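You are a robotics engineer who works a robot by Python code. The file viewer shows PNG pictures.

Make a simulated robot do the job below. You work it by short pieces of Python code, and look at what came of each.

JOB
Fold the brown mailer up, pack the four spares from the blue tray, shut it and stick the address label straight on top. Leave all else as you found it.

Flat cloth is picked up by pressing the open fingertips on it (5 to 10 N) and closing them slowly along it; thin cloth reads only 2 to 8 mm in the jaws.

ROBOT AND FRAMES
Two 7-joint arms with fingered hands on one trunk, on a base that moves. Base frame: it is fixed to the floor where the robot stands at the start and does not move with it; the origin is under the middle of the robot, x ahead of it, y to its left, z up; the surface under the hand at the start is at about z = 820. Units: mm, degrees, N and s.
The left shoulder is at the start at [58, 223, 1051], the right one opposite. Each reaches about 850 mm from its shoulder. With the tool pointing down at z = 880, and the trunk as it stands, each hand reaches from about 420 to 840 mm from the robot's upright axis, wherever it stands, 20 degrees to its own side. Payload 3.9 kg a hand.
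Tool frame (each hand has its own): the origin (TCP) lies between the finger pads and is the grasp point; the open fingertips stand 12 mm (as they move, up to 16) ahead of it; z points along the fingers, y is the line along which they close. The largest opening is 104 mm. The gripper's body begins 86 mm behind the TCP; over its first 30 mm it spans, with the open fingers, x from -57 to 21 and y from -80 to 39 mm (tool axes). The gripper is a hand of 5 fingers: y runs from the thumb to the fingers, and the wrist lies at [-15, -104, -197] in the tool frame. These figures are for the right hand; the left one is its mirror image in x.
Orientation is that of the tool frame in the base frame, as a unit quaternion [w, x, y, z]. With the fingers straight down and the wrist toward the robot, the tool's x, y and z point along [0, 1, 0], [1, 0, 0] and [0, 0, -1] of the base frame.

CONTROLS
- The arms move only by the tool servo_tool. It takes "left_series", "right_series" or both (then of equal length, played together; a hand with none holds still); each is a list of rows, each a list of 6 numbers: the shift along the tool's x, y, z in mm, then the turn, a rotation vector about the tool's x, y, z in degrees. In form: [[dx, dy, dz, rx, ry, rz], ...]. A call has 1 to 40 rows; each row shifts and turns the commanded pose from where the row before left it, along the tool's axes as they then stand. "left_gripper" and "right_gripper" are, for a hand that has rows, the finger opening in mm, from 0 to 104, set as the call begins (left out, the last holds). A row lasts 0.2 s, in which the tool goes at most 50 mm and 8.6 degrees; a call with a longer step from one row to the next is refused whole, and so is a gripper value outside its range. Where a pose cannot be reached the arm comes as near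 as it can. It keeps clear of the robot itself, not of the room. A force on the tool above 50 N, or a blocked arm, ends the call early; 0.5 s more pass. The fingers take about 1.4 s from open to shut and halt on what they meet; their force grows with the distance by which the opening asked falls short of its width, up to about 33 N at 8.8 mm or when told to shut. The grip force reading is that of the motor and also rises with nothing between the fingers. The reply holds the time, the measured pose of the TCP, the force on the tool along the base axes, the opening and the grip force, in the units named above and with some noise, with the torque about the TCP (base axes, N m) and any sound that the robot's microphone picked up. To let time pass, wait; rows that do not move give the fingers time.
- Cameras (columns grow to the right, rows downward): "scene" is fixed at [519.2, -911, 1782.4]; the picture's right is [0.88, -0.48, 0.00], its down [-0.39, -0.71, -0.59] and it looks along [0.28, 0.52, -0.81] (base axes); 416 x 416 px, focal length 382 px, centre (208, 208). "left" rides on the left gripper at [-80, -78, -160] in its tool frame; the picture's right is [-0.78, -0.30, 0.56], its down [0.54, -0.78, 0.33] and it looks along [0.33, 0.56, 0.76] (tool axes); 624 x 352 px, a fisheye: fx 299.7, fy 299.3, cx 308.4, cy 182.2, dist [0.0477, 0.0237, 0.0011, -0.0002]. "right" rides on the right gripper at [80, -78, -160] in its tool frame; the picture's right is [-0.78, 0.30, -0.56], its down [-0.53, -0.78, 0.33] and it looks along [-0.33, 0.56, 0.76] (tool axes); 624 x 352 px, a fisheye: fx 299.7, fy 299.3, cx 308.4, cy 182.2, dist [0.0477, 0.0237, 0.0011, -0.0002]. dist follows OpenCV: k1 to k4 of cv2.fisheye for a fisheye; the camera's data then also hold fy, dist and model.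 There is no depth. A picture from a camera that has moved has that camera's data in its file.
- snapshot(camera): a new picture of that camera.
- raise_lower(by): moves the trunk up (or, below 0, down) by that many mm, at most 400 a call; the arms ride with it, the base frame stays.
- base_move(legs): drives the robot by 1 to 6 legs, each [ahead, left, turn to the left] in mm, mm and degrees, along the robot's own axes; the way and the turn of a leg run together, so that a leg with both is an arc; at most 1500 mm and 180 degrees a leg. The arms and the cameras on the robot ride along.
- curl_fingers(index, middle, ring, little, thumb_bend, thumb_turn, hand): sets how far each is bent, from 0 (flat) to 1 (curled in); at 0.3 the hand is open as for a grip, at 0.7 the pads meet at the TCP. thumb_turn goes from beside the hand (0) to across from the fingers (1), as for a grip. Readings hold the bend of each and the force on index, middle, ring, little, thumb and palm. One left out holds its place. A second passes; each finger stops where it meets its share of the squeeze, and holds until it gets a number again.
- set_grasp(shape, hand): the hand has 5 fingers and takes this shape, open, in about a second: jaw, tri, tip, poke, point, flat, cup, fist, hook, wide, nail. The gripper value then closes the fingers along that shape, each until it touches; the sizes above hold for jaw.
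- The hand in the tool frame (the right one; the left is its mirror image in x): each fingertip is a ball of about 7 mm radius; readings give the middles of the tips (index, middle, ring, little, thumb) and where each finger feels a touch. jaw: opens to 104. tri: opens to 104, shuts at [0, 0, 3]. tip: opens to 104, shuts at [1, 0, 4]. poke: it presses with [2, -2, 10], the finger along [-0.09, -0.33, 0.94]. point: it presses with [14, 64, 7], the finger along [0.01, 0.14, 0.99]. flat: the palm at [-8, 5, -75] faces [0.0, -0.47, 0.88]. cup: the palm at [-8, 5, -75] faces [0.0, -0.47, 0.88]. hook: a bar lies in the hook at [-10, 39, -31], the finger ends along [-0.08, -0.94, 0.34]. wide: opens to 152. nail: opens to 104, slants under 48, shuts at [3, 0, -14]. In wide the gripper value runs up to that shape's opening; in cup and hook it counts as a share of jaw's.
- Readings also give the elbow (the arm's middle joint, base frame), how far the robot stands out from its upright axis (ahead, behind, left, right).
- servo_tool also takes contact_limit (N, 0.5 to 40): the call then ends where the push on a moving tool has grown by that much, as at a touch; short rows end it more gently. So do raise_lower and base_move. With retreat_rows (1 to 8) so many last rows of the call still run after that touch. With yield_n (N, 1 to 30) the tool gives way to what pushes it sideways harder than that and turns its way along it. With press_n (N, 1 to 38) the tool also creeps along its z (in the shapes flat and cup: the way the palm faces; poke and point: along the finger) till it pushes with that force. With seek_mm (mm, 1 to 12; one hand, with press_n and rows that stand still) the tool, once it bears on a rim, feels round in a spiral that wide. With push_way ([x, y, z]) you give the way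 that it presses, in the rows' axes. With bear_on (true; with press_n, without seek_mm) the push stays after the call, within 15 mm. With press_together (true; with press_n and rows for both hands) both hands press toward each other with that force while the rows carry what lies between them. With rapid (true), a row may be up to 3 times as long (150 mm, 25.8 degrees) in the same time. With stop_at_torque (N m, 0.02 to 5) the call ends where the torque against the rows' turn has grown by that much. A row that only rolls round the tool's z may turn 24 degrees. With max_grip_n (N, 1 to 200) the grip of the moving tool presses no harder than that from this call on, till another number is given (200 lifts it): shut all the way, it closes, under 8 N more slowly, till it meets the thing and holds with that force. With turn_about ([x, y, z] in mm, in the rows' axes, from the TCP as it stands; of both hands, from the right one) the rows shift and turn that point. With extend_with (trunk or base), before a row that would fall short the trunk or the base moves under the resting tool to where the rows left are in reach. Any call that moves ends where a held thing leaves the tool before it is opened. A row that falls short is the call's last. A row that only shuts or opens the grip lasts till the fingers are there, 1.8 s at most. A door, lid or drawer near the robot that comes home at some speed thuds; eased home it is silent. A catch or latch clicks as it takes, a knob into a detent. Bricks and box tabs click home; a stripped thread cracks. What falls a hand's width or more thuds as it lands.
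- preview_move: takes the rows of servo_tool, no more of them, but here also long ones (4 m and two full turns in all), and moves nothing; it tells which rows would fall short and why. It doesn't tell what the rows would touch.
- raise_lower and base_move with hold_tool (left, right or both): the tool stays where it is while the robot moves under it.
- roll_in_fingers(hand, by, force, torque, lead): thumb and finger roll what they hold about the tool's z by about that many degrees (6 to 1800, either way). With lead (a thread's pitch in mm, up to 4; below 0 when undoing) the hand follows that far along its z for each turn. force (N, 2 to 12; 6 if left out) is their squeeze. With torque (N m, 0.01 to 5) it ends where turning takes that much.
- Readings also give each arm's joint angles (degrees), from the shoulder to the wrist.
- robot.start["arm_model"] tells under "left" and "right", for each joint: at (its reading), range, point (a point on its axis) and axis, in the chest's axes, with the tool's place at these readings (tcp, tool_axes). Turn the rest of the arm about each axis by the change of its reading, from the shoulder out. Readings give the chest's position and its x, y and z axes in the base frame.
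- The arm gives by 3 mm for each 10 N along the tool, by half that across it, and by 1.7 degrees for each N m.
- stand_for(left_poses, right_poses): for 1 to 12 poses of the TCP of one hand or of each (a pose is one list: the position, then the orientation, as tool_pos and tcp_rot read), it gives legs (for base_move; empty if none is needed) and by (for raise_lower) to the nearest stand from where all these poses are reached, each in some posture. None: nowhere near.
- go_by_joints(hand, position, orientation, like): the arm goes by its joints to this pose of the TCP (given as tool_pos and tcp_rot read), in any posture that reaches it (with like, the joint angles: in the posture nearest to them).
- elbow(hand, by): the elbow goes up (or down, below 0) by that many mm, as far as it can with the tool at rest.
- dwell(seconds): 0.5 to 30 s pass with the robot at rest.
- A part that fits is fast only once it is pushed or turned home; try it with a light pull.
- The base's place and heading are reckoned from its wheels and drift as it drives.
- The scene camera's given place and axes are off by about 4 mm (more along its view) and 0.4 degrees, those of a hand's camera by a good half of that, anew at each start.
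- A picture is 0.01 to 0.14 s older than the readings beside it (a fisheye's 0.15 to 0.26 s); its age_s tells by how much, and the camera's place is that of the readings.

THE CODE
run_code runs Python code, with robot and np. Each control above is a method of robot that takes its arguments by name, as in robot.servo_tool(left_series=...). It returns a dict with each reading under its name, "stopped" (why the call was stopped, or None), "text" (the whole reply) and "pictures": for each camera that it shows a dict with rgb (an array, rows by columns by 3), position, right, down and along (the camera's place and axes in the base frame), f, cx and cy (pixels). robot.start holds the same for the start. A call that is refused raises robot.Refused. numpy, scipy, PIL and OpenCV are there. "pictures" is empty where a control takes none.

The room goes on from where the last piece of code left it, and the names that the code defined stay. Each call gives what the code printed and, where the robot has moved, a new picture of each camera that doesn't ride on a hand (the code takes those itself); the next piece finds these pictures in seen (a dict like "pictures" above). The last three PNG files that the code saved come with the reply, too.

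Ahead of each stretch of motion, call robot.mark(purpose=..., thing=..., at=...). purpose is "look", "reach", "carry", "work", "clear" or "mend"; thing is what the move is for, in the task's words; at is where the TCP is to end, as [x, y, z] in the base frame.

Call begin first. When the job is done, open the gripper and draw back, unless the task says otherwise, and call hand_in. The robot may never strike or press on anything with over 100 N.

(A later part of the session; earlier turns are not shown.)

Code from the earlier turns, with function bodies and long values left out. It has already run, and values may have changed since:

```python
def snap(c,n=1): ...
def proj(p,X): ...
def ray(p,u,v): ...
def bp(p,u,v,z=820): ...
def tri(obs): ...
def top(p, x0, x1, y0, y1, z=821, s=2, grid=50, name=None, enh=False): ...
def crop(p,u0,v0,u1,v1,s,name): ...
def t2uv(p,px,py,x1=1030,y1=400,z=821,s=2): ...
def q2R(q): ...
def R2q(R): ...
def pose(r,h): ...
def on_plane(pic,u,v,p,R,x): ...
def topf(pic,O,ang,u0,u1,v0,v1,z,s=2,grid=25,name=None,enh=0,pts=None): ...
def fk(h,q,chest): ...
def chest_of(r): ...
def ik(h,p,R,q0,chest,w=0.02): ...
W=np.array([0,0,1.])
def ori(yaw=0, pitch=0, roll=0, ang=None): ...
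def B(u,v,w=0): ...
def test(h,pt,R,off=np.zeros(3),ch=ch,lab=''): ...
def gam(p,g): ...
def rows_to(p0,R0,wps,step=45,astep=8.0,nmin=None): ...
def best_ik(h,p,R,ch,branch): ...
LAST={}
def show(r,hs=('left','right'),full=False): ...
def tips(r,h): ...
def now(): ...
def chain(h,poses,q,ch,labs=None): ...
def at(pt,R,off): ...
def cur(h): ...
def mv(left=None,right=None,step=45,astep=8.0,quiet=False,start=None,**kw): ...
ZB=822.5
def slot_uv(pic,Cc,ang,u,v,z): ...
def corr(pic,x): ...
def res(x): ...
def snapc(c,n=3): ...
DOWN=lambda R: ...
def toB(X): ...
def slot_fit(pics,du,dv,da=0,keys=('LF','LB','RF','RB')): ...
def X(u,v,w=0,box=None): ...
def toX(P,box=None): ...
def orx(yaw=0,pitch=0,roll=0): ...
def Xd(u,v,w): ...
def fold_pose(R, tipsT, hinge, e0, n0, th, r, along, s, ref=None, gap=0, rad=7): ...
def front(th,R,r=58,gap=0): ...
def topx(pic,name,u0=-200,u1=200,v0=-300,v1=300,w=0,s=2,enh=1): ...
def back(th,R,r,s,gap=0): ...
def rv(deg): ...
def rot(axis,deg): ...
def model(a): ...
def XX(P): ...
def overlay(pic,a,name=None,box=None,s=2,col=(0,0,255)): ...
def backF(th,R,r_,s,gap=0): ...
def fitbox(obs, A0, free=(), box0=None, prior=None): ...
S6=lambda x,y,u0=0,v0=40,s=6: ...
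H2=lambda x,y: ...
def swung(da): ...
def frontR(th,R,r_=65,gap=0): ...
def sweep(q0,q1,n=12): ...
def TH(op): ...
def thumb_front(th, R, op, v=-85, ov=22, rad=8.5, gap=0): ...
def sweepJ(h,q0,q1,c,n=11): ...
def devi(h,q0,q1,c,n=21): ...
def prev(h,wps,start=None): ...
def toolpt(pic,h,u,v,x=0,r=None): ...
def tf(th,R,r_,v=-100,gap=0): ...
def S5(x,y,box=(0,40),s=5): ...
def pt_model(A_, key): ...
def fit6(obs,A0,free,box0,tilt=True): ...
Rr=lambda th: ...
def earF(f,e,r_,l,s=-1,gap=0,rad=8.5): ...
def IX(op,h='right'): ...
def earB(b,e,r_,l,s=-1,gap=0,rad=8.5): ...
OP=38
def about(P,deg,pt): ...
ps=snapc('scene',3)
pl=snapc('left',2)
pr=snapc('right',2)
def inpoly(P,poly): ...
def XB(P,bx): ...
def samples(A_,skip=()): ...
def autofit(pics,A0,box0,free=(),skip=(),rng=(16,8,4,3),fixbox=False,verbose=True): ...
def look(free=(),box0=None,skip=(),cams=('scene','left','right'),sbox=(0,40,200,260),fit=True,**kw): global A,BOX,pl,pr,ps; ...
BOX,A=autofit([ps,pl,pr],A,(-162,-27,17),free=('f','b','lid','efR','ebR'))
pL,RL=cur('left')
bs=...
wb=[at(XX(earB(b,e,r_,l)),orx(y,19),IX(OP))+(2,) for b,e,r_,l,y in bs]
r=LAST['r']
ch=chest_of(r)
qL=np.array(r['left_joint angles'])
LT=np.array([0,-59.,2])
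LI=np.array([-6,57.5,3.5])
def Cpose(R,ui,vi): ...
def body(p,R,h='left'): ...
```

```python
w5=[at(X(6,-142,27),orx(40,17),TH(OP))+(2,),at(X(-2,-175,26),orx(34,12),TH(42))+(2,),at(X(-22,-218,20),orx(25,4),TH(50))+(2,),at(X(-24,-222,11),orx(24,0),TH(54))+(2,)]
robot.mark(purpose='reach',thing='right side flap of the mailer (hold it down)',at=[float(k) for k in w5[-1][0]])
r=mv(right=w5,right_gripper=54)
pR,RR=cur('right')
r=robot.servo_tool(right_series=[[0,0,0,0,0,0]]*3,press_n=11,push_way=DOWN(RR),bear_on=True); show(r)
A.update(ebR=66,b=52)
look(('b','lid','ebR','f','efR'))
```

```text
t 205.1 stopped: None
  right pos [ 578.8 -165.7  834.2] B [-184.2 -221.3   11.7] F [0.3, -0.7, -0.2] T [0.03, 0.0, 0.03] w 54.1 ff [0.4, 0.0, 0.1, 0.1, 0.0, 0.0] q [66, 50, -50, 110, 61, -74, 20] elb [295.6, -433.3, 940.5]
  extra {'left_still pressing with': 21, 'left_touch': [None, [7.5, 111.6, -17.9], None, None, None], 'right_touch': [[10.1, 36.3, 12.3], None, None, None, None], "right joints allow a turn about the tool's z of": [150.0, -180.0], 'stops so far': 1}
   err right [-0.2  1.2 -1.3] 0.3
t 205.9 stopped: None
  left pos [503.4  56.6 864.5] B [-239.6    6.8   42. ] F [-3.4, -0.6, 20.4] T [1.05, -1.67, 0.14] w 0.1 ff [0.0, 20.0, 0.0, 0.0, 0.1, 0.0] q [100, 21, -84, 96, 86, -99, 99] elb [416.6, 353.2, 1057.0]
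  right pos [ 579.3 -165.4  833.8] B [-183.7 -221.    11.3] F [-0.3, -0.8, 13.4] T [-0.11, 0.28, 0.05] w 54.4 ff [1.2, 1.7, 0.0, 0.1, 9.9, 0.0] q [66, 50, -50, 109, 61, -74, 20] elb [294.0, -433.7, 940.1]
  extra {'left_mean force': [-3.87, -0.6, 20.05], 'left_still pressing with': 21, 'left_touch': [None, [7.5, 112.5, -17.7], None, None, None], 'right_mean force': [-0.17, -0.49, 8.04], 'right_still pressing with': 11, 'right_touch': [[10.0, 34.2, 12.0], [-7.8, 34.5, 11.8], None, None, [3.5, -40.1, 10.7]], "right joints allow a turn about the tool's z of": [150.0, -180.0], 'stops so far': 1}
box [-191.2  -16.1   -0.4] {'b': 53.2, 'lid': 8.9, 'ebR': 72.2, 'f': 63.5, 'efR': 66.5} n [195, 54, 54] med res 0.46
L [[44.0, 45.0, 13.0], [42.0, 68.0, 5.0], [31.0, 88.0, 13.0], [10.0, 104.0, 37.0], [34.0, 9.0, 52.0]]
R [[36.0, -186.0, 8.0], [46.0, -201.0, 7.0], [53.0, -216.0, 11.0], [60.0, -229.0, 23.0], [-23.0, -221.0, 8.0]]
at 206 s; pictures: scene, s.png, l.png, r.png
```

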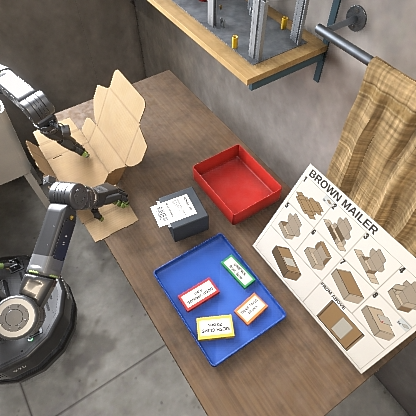

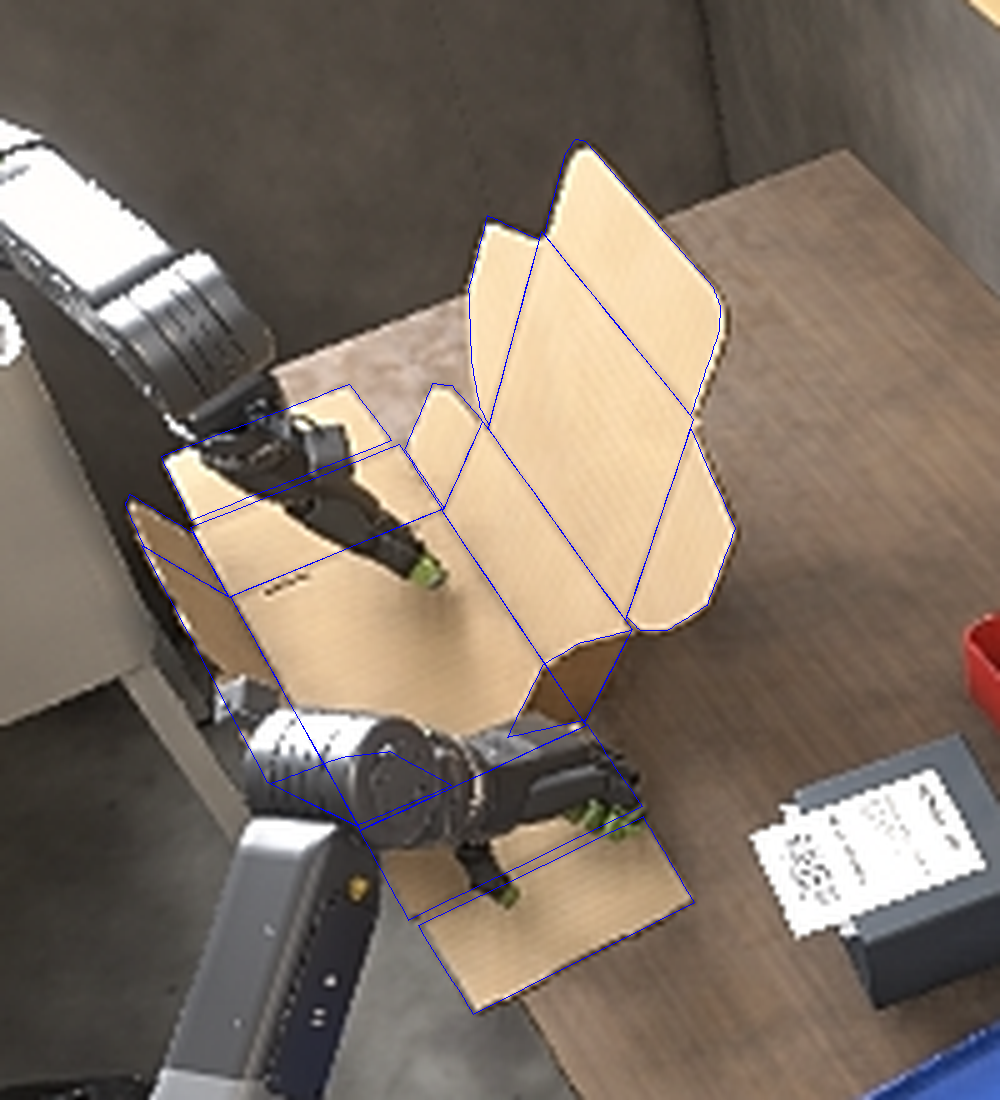

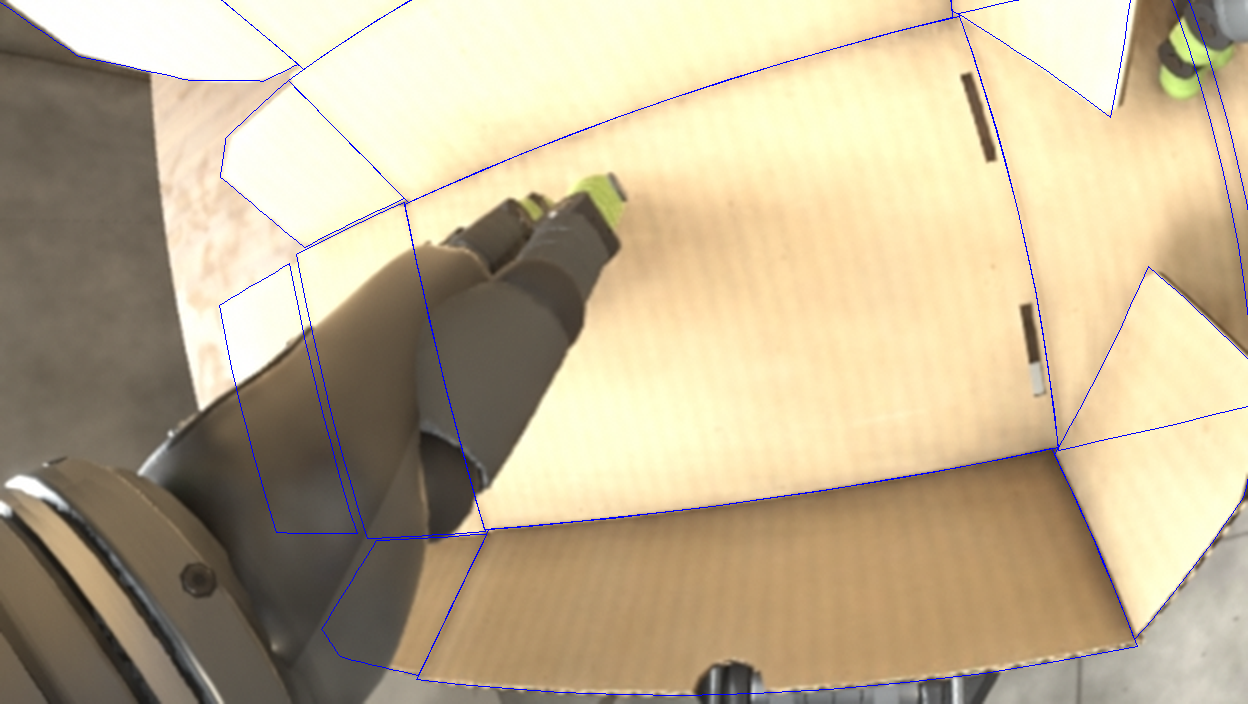

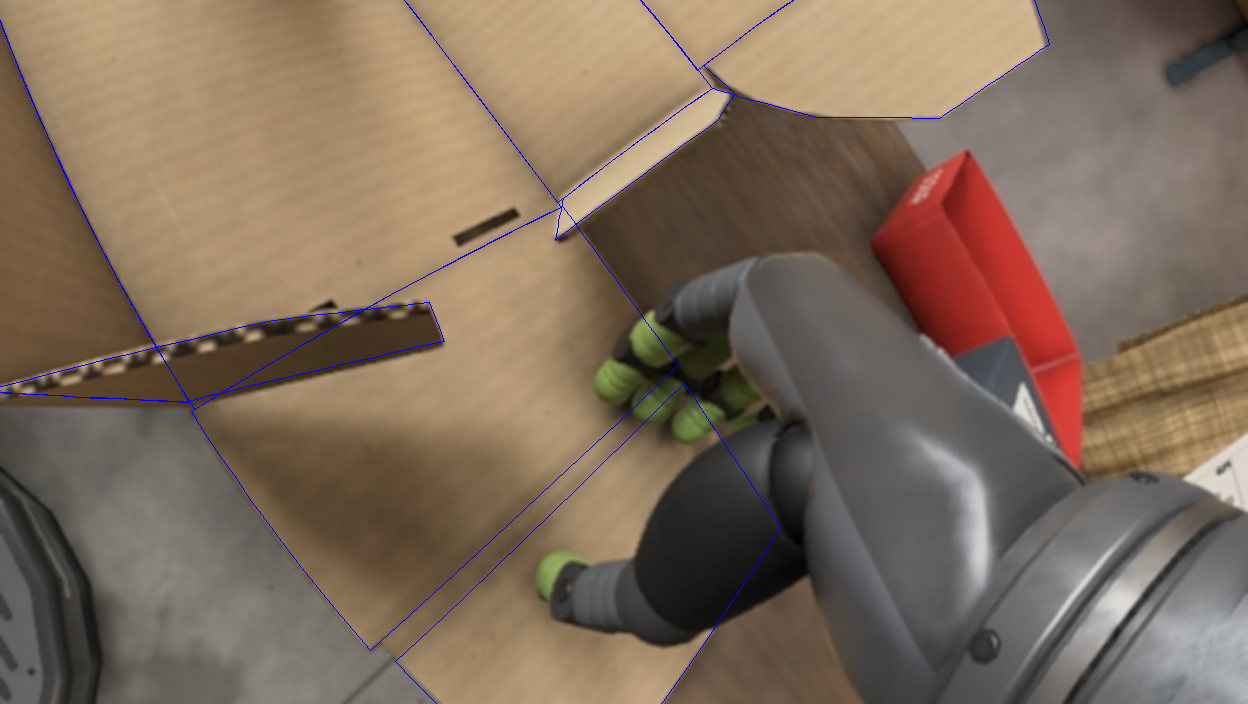

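```python
Rh=orx(29,12,-22); H=at(X(130,170,45),Rh,LI)
robot.mark(purpose='reach',thing='left back ear and base of the mailer',at=[float(k) for k in H[0]])
p,R=cur('left')
r=mv(left=[(p+[0,0,16],R,2),(p+[-8,10,58],orx(22,-27,-3),2)])
r=robot.set_grasp(shape='jaw',hand='left')
r=robot.curl_fingers(middle=0.15,ring=0.08,little=0.08,hand='left'); show(r,['left'])
print(r['left_fingertips'],r['left_bend'])
wl=[at(X(85,185,100),orx(27,2,-15),LI),at(X(128,198,70),orx(29,10,-22),LI)+(2,),at(X(134,186,50),Rh,LI)+(2,),H+(2,)]
for w_ in wl: body(w_[0],w_[1])
prev('left',wl+[Cpose(orx(29,22,-22),93,162)])
```

```text
t 208.0 stopped: None
  left pos [498.8  69.4 914.8] B [-243.1   20.    92.3] F [0.3, 0.1, 0.0] T [0.01, 0.03, 0.0] w 0.1 ff [0.0, 0.0, 0.0, 0.0, 0.0, 0.1] q [103, 26, -79, 101, 89, -100, 102] elb [402.6, 381.5, 1076.8]
  extra {'right_still pressing with': 11, 'right_touch': [[9.2, 35.9, 12.1], [-8.9, 32.1, 12.2], None, None, [3.8, -39.5, 12.7]], "left joints allow a turn about the tool's z of": [180.0, -100.0], 'stops so far': 1}
   err left [ 3.4  2.8 -7.7] 3.6
t 210.3 stopped: None
  left pos [496.   69.3 914.3] B [-245.9   20.1   91.8] F [0.1, -0.6, 0.4] T [0.01, 0.02, -0.02] w 99.3 ff [0.0, 0.0, 0.0, 0.1, 0.1, 0.0] q [103, 26, -79, 101, 89, -100, 102] elb [402.6, 381.5, 1076.8]
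  extra {'left_mean force': [0.01, 0.02, 0.2], 'right_mean force': [0.15, 0.12, 10.33], 'right_still pressing with': 11, 'right_touch': [None, [-8.3, 32.9, 11.9], None, None, [4.0, -38.9, 12.7]], 'stops so far': 1}
[[-5.9, 53.4, 4.3], [11.4, 83.7, -3.7], [31.8, 89.1, -15.4], [50.2, 69.2, -28.7], [0.0, -59.6, 0.8]] [0.33, 0.15, 0.08, 0.1, 0.14, 0.99]
thumb [-21.0, 137.0, 96.0] thMCP [-10.0, 151.0, 138.0] index [85.0, 185.0, 100.0] PIP [83.0, 196.0, 142.0] MCP [48.0, 190.0, 180.0] mid [79.0, 200.0, 95.0] cam [-27.0, 94.0, 272.0] wrist [-97.0, 172.0, 283.0] 
thumb [28.0, 141.0, 50.0] thMCP [31.0, 158.0, 93.0] index [128.0, 198.0, 70.0] PIP [117.0, 211.0, 110.0] MCP [78.0, 203.0, 142.0] mid [122.0, 212.0, 63.0] cam [-5.0, 105.0, 225.0] wrist [-82.0, 177.0, 219.0] 
thumb [35.0, 128.0, 27.0] thMCP [36.0, 145.0, 69.0] index [134.0, 186.0, 50.0] PIP [122.0, 198.0, 90.0] MCP [81.0, 189.0, 120.0] mid [128.0, 200.0, 43.0] cam [-2.0, 88.0, 200.0] wrist [-80.0, 159.0, 193.0] 
thumb [31.0, 112.0, 22.0] thMCP [32.0, 129.0, 64.0] index [130.0, 170.0, 45.0] PIP [118.0, 182.0, 85.0] MCP [77.0, 173.0, 115.0] mid [124.0, 184.0, 38.0] cam [-6.0, 72.0, 195.0] wrist [-84.0, 143.0, 188.0] 
every row is in reach
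left fingertips at the last pose, as now bent (base frame): [[633.0, 204.0, 869.0], [642.0, 236.0, 879.0], [629.0, 256.0, 883.0], [598.0, 259.0, 881.0], [550.0, 136.0, 830.0]]
at 210 s; pictures: scene
```

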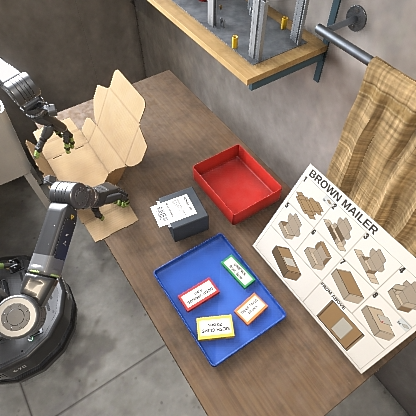

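```python
LI=np.array([-5.9,53.4,4.3]); LT=np.array([0,-59.6,0.8])
Rh=orx(32,12,-22); H=at(X(130,170,46),Rh,LI)
wl=[at(X(85,185,100),orx(28,2,-15),LI),at(X(128,198,72),orx(31,10,-22),LI)+(2,),at(X(134,186,52),Rh,LI)+(2,),H+(2,)]
r=mv(left=wl); show(r,['right'])
look(('b','lid'))
```

```text
t 213.8 stopped: None
  left pos [627.3 186.3 860.3] B [-104.7  125.1   37.8] F [0.5, 0.0, -0.6] T [0.0, 0.03, -0.02] w 100.3 ff [0.4, 0.0, 0.0, 0.0, 0.0, 0.0] q [95, 40, -92, 114, 33, -90, 122] elb [363.6, 450.0, 1032.5]
  extra {'left_touch': [[-4.7, 43.1, -8.2], None, None, None, None], 'right_still pressing with': 11, 'right_touch': [[10.4, 37.2, 11.6], [-9.9, 33.0, 10.9], None, None, [4.5, -40.6, 11.4]], "left joints allow a turn about the tool's z of": [100.0, -70.0], 'stops so far': 1}
   err left [ 2.3 -2.4  0.4] 0.5
t 213.8 stopped: None
  right pos [ 580.7 -163.5  834.6] B [-182.1 -219.2   12.1] F [0.4, 0.2, 9.8] T [0.07, -0.06, -0.02] w 55.1 ff [1.2, 5.9, 0.0, 0.0, 3.1, 0.0] q [66, 50, -50, 110, 61, -74, 20] elb [291.4, -434.1, 939.4]
  extra {'left_touch': [[-4.7, 43.1, -8.2], None, None, None, None], 'right_still pressing with': 11, 'right_touch': [[10.4, 37.2, 11.6], [-9.9, 33.0, 10.9], None, None, [4.5, -40.6, 11.4]], "left joints allow a turn about the tool's z of": [100.0, -70.0], 'stops so far': 1}
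box [-192.7  -15.4   -0.4] {'b': 50.6, 'lid': 11.6} n [206, 25, 57] med res 0.44
L [[135.0, 167.0, 47.0], [146.0, 199.0, 53.0], [136.0, 221.0, 57.0], [108.0, 230.0, 60.0], [40.0, 106.0, 26.0]]
R [[41.0, -184.0, 8.0], [48.0, -200.0, 8.0], [56.0, -215.0, 12.0], [63.0, -228.0, 24.0], [-21.0, -218.0, 9.0]]
at 214 s; pictures: scene, s.png, l.png, r.png
```

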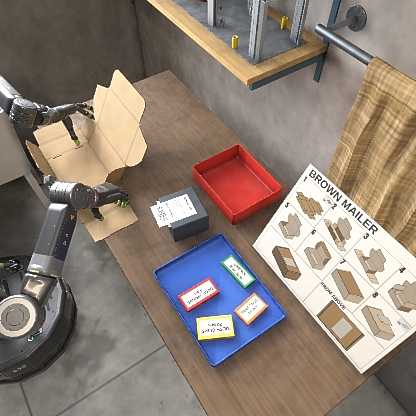

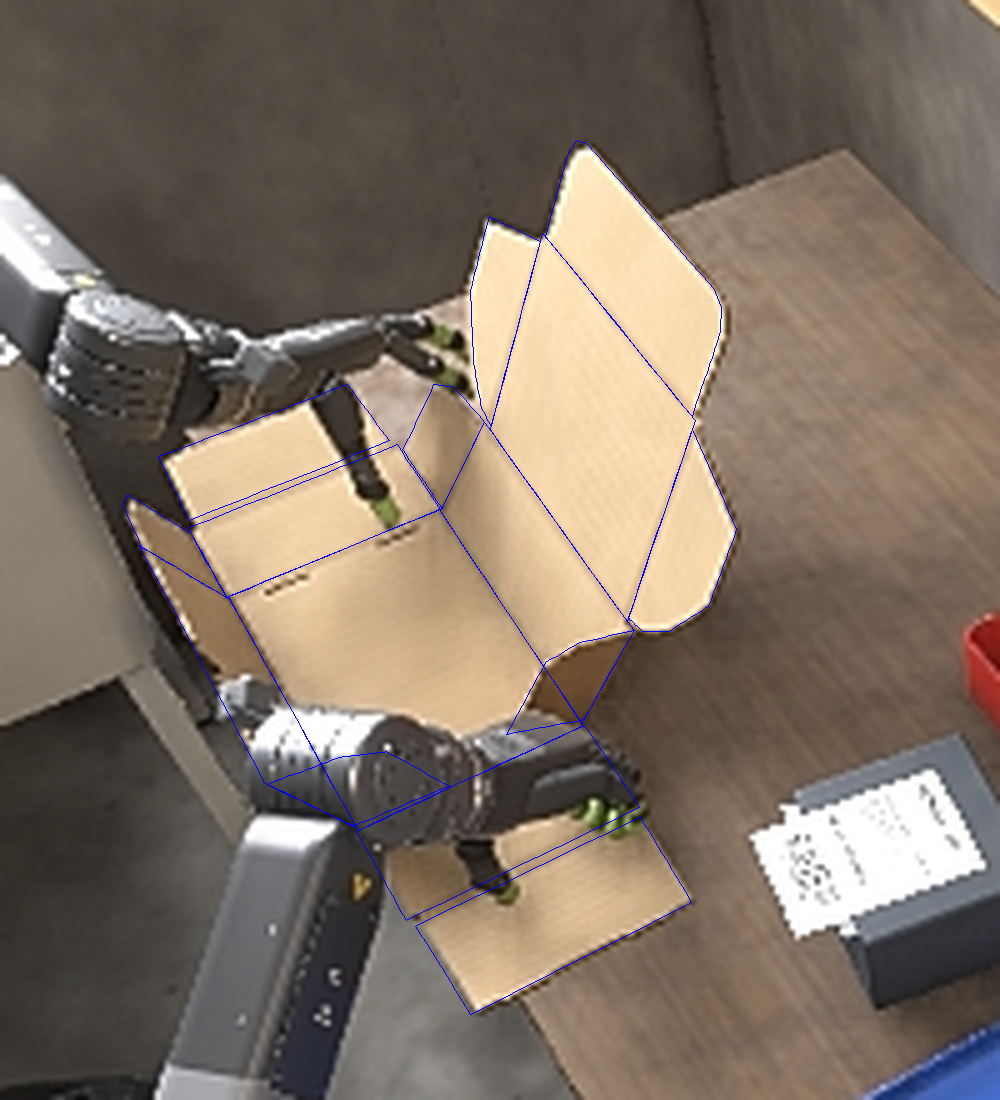

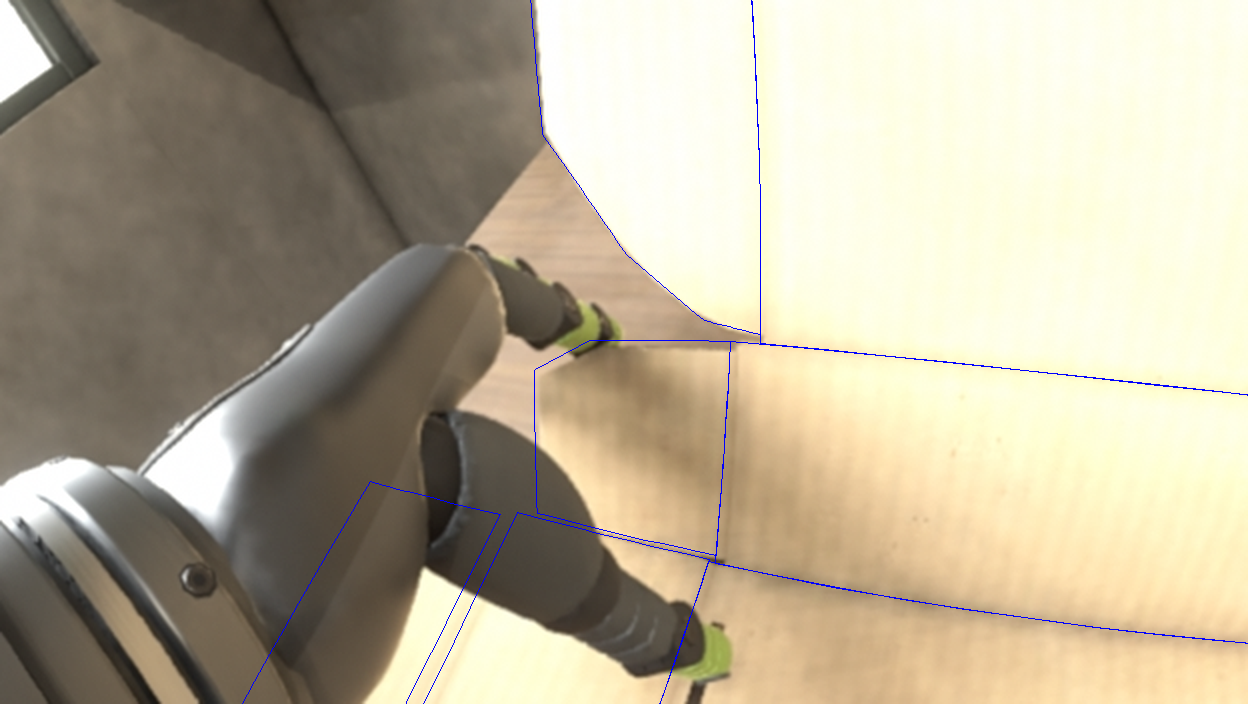

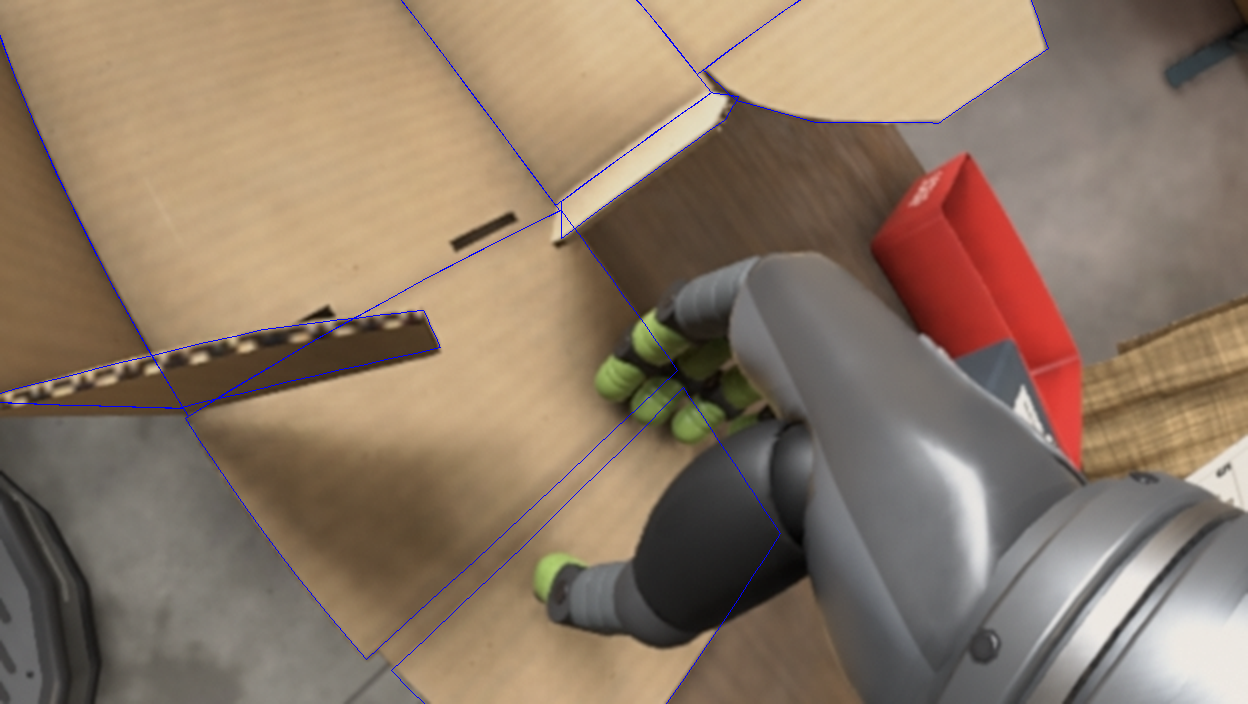

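```python
Rc=orx(33,21,-22); P=Cpose(Rc,118,162); P=(P[0]+[0,0,5],P[1]); body(*P)
robot.mark(purpose='work',thing='back wall of the mailer (hold it upright)',at=[float(k) for k in P[0]])
r=mv(left=[P+(5,)]); print(r.get('left_touch'))
A.update(b=78,lid=9)
look(('b','lid','ebL','ebR'))
```

```text
thumb [34.0, 97.0, 11.0] thMCP [28.0, 110.0, 55.0] index [121.0, 165.0, 51.0] PIP [102.0, 172.0, 90.0] MCP [60.0, 156.0, 114.0] mid [113.0, 179.0, 45.0] cam [-19.0, 39.0, 175.0] wrist [-103.0, 100.0, 163.0] 
t 215.4 stopped: None
  left pos [615.8 181.2 856.1] B [-116.6  121.    33.6] F [1.8, 4.5, 3.8] T [0.03, -0.05, 0.05] w 105.3 ff [5.8, 0.0, 0.0, 0.1, 0.0, 0.0] q [94, 35, -96, 116, 23, -102, 129] elb [381.2, 427.5, 1019.2]
  extra {'left_touch': [[-7.2, 48.9, -9.8], None, None, None, None], 'right_still pressing with': 11, 'right_touch': [[10.1, 35.7, 12.2], [-8.5, 33.1, 11.7], None, None, [2.8, -39.7, 10.6]], "left joints allow a turn about the tool's z of": [360.0, -50.0], 'stops so far': 1}
   err left [-0.1  3.1  1.1] 0.6
[[-7.2, 48.9, -9.8], None, None, None, None]
box [-196.5  -17.     0.5] {'b': 62.6, 'lid': 40.1, 'ebL': -2.4, 'ebR': 71.5} n [157, 16, 49] med res 0.55
L [[128.0, 169.0, 54.0], [133.0, 198.0, 61.0], [121.0, 218.0, 65.0], [92.0, 225.0, 65.0], [39.0, 101.0, 13.0]]
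R [[42.0, -184.0, 8.0], [49.0, -200.0, 9.0], [56.0, -215.0, 12.0], [63.0, -228.0, 24.0], [-19.0, -218.0, 9.0]]
at 215 s; pictures: scene, s.png, l.png, r.png
```

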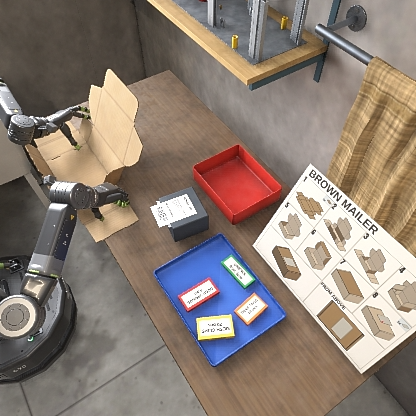

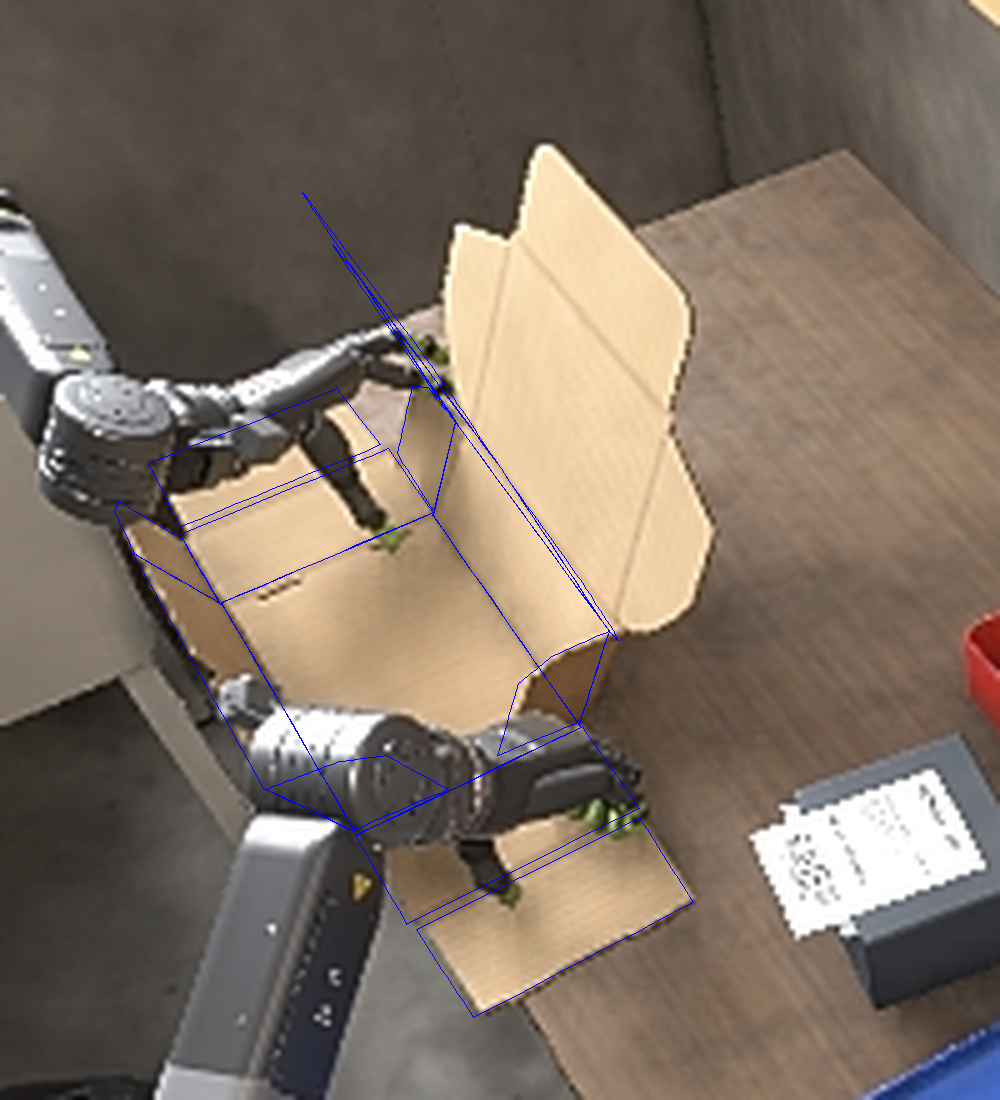

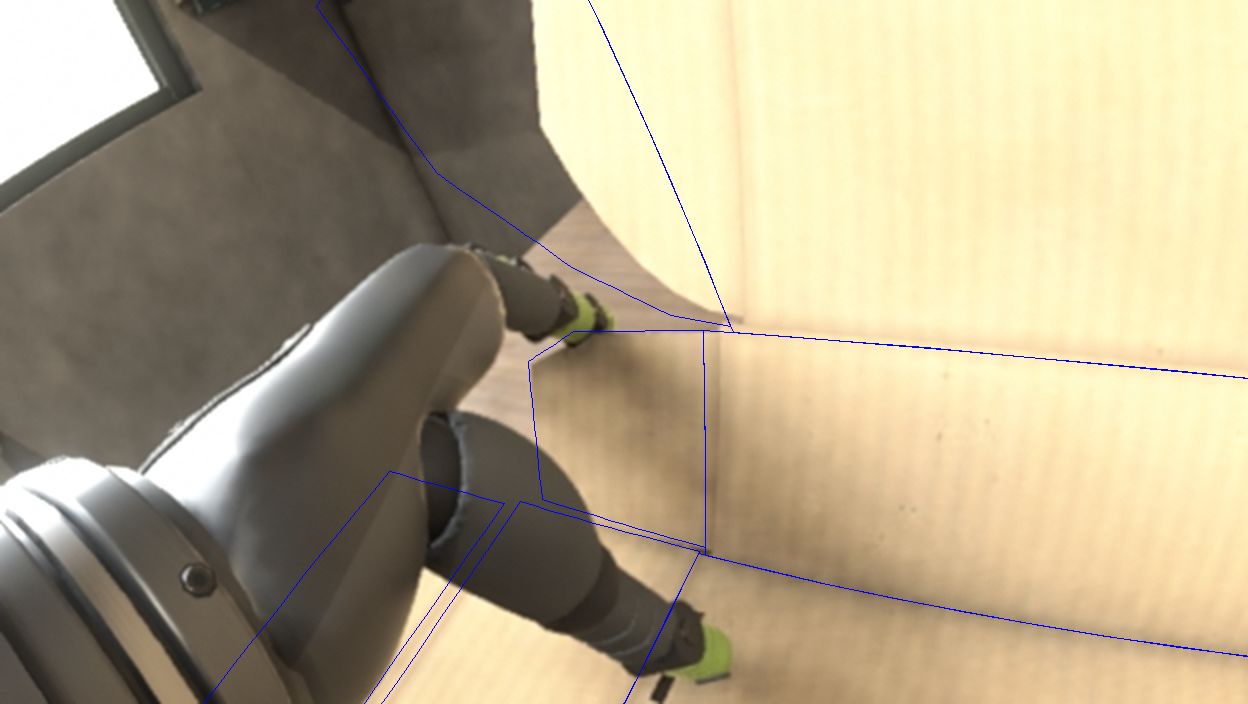

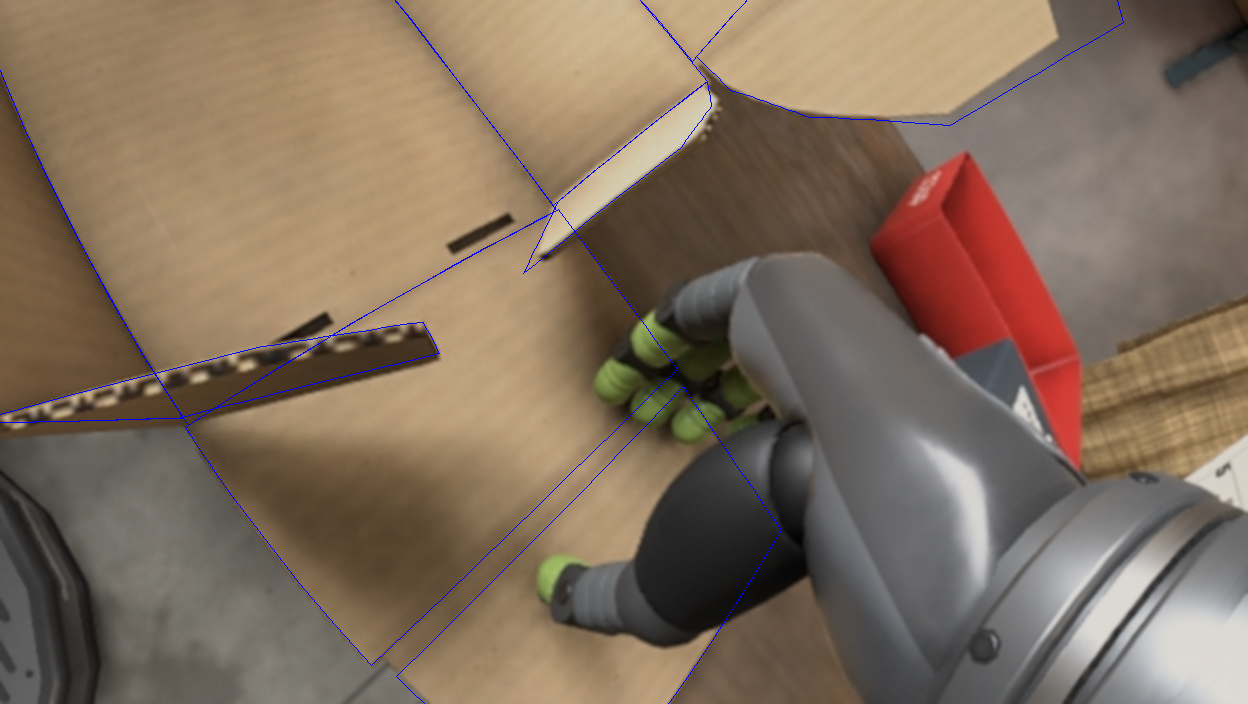

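```python
A.update(b=58,lid=8,ebL=0,ebR=71)
BOX,A=autofit([ps,pl,pr],A,(-193,-16,0),free=('b','lid'))
crop(pr,280,110,420,250,7,'r.png'); crop(pl,220,100,380,350,4,'l.png')
r=LAST['r']; print(r['left_fingertips'],r['left_bend'],r['right_fingertips'],r['right_bend'])
```

```text
box [-196.6  -17.     0.5] {'b': 56.1, 'lid': 9.6} n [189, 23, 56] med res 0.47
[[-6.2, 59.3, 1.9], [11.4, 83.7, -3.7], [31.8, 89.1, -15.4], [51.7, 72.3, -30.7], [0.0, -59.6, 0.8]] [0.28, 0.15, 0.08, 0.07, 0.15, 1.0] [[5.9, 34.1, 4.4], [-11.1, 34.3, 3.9], [-28.3, 35.2, 0.3], [-42.8, 37.0, -11.5], [-1.7, -35.6, 3.1]] [0.5, 0.49, 0.49, 0.49, 0.49, 1.0]
at 215 s; pictures: r.png, l.png
```

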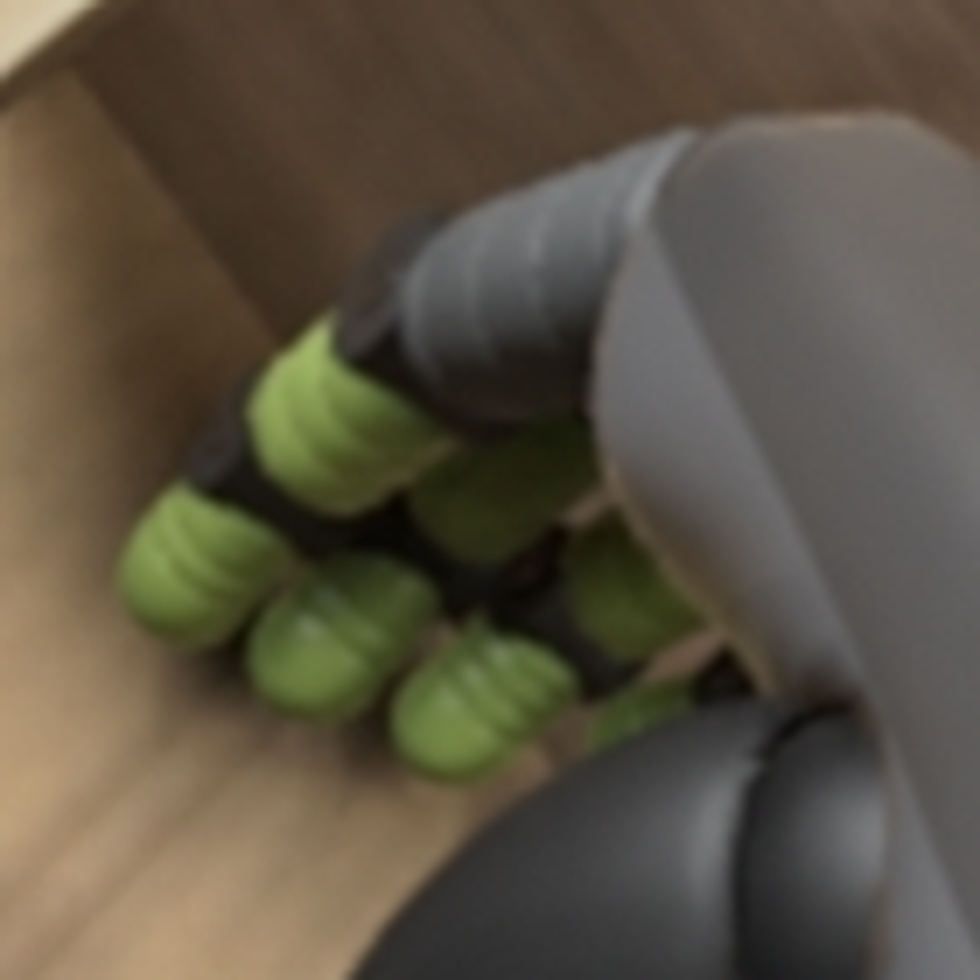

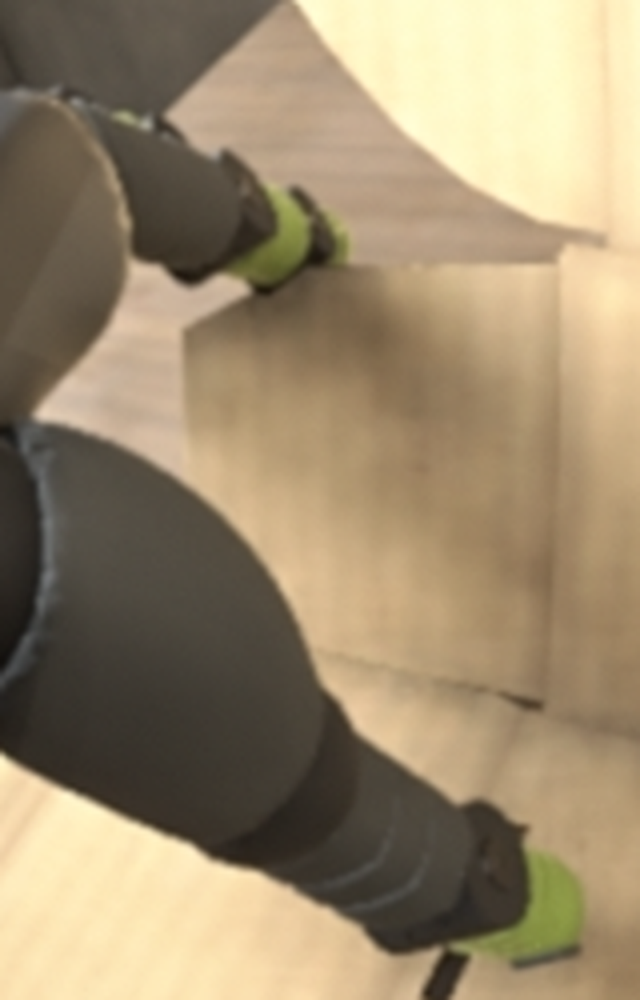

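```python
for n,(u,v) in (('tip',(195,575)),('DIP',(262,462)),('PIP',(425,335)),('MCP',(700,215))): print('R0.5',n,toolpt(pr,'right',280+u/7,110+v/7,7))
for n,(u,v) in (('DIP',(295,240)),('PIP',(220,215)),('MCP',(70,160))): print('L0.28',n,toolpt(pl,'left',220+u/4,100+v/4,-7))
for n,(u,v) in (('thumb tip',(545,895)),('DIP',(460,875)),('MCP',(270,770))): print('Lthumb',n,toolpt(pl,'left',220+u/4,100+v/4,-1))
print(toX(cur('left')[0]+cur('left')[1]@np.array([-7.2,48.9,-9.8])))
```

```text
R0.5 tip [ 7.  29.  -1.6]
R0.5 DIP [ 7.  40.8 -7. ]
R0.5 PIP [  7.   45.6 -30.4]
R0.5 MCP [  7.   39.5 -66.5]
L0.28 DIP [-7.  57.4 -5.4]
L0.28 PIP [ -7.   50.7 -28.7]
L0.28 MCP [ -7.   41.7 -64.2]
Lthumb thumb tip [ -1. -59.  11.]
Lthumb DIP [ -1.  -54.6 -11.8]
Lthumb MCP [ -1.  -40.6 -46.6]
[114.96752123 162.52053184  61.2814887 ]
at 215 s; pictures: none, as the robot has not moved
```

```python
p,R=cur('left')
r=mv(left=[(p+Xd(-11,5,10),R,3)]); print(r.get('left_touch'))
r=robot.curl_fingers(index=0.48,hand='left'); show(r,['left']); print(r['left_fingertips'],r['left_bend'])
A.update(b=76,lid=9)
look(('b','lid','ebL'))
```

```text
t 216.4 stopped: None
  left pos [603.7 183.6 864.5] B [-128.5  124.5   42. ] F [0.9, 0.7, 0.6] T [0.01, -0.01, -0.02] w 101.9 ff [1.1, 0.1, 0.1, 0.0, 0.0, 0.0] q [95, 36, -96, 119, 25, -103, 130] elb [373.4, 428.4, 1024.9]
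  extra {'left_touch': [[-5.9, 44.8, -7.4], None, None, None, None], 'right_still pressing with': 11, 'right_touch': [None, [-9.6, 33.7, 12.0], None, None, [2.8, -39.1, 12.5]], "left joints allow a turn about the tool's z of": [110.0, -50.0], 'stops so far': 1}
   err left [-0.7 -1.5 -1.6] 0.4
[[-5.9, 44.8, -7.4], None, None, None, None]
t 217.4 stopped: None
  left pos [604.6 182.9 865.3] B [-127.6  123.7   42.8] F [1.0, 0.8, 1.0] T [0.0, -0.03, 0.03] w 100.8 ff [1.4, 0.0, 0.1, 0.1, 0.1, 0.0] q [95, 36, -96, 119, 25, -103, 130] elb [378.1, 431.4, 1029.0]
  extra {'left_mean force': [0.53, 0.47, 0.85], 'left_touch': [[-7.3, 44.2, -7.6], None, None, None, None], 'right_mean force': [0.26, -0.92, 11.76], 'right_still pressing with': 11, 'right_touch': [None, [-8.8, 33.3, 12.0], None, None, [4.0, -38.1, 11.9]], 'stops so far': 1}
[[-7.4, 56.0, 3.0], [11.4, 83.7, -3.7], [31.8, 89.1, -15.4], [51.7, 72.3, -30.7], [0.0, -59.6, 0.8]] [0.31, 0.15, 0.08, 0.07, 0.15, 1.0]
box [-196.7  -16.2    0.7] {'b': 62.3, 'lid': 26.9, 'ebL': 1.5} n [162, 15, 53] med res 0.51
L [[116.0, 167.0, 62.0], [123.0, 199.0, 70.0], [111.0, 220.0, 74.0], [82.0, 227.0, 74.0], [28.0, 103.0, 22.0]]
R [[41.0, -186.0, 8.0], [48.0, -201.0, 8.0], [56.0, -217.0, 12.0], [63.0, -229.0, 24.0], [-19.0, -216.0, 8.0]]
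at 217 s; pictures: scene, s.png, l.png, r.png
```

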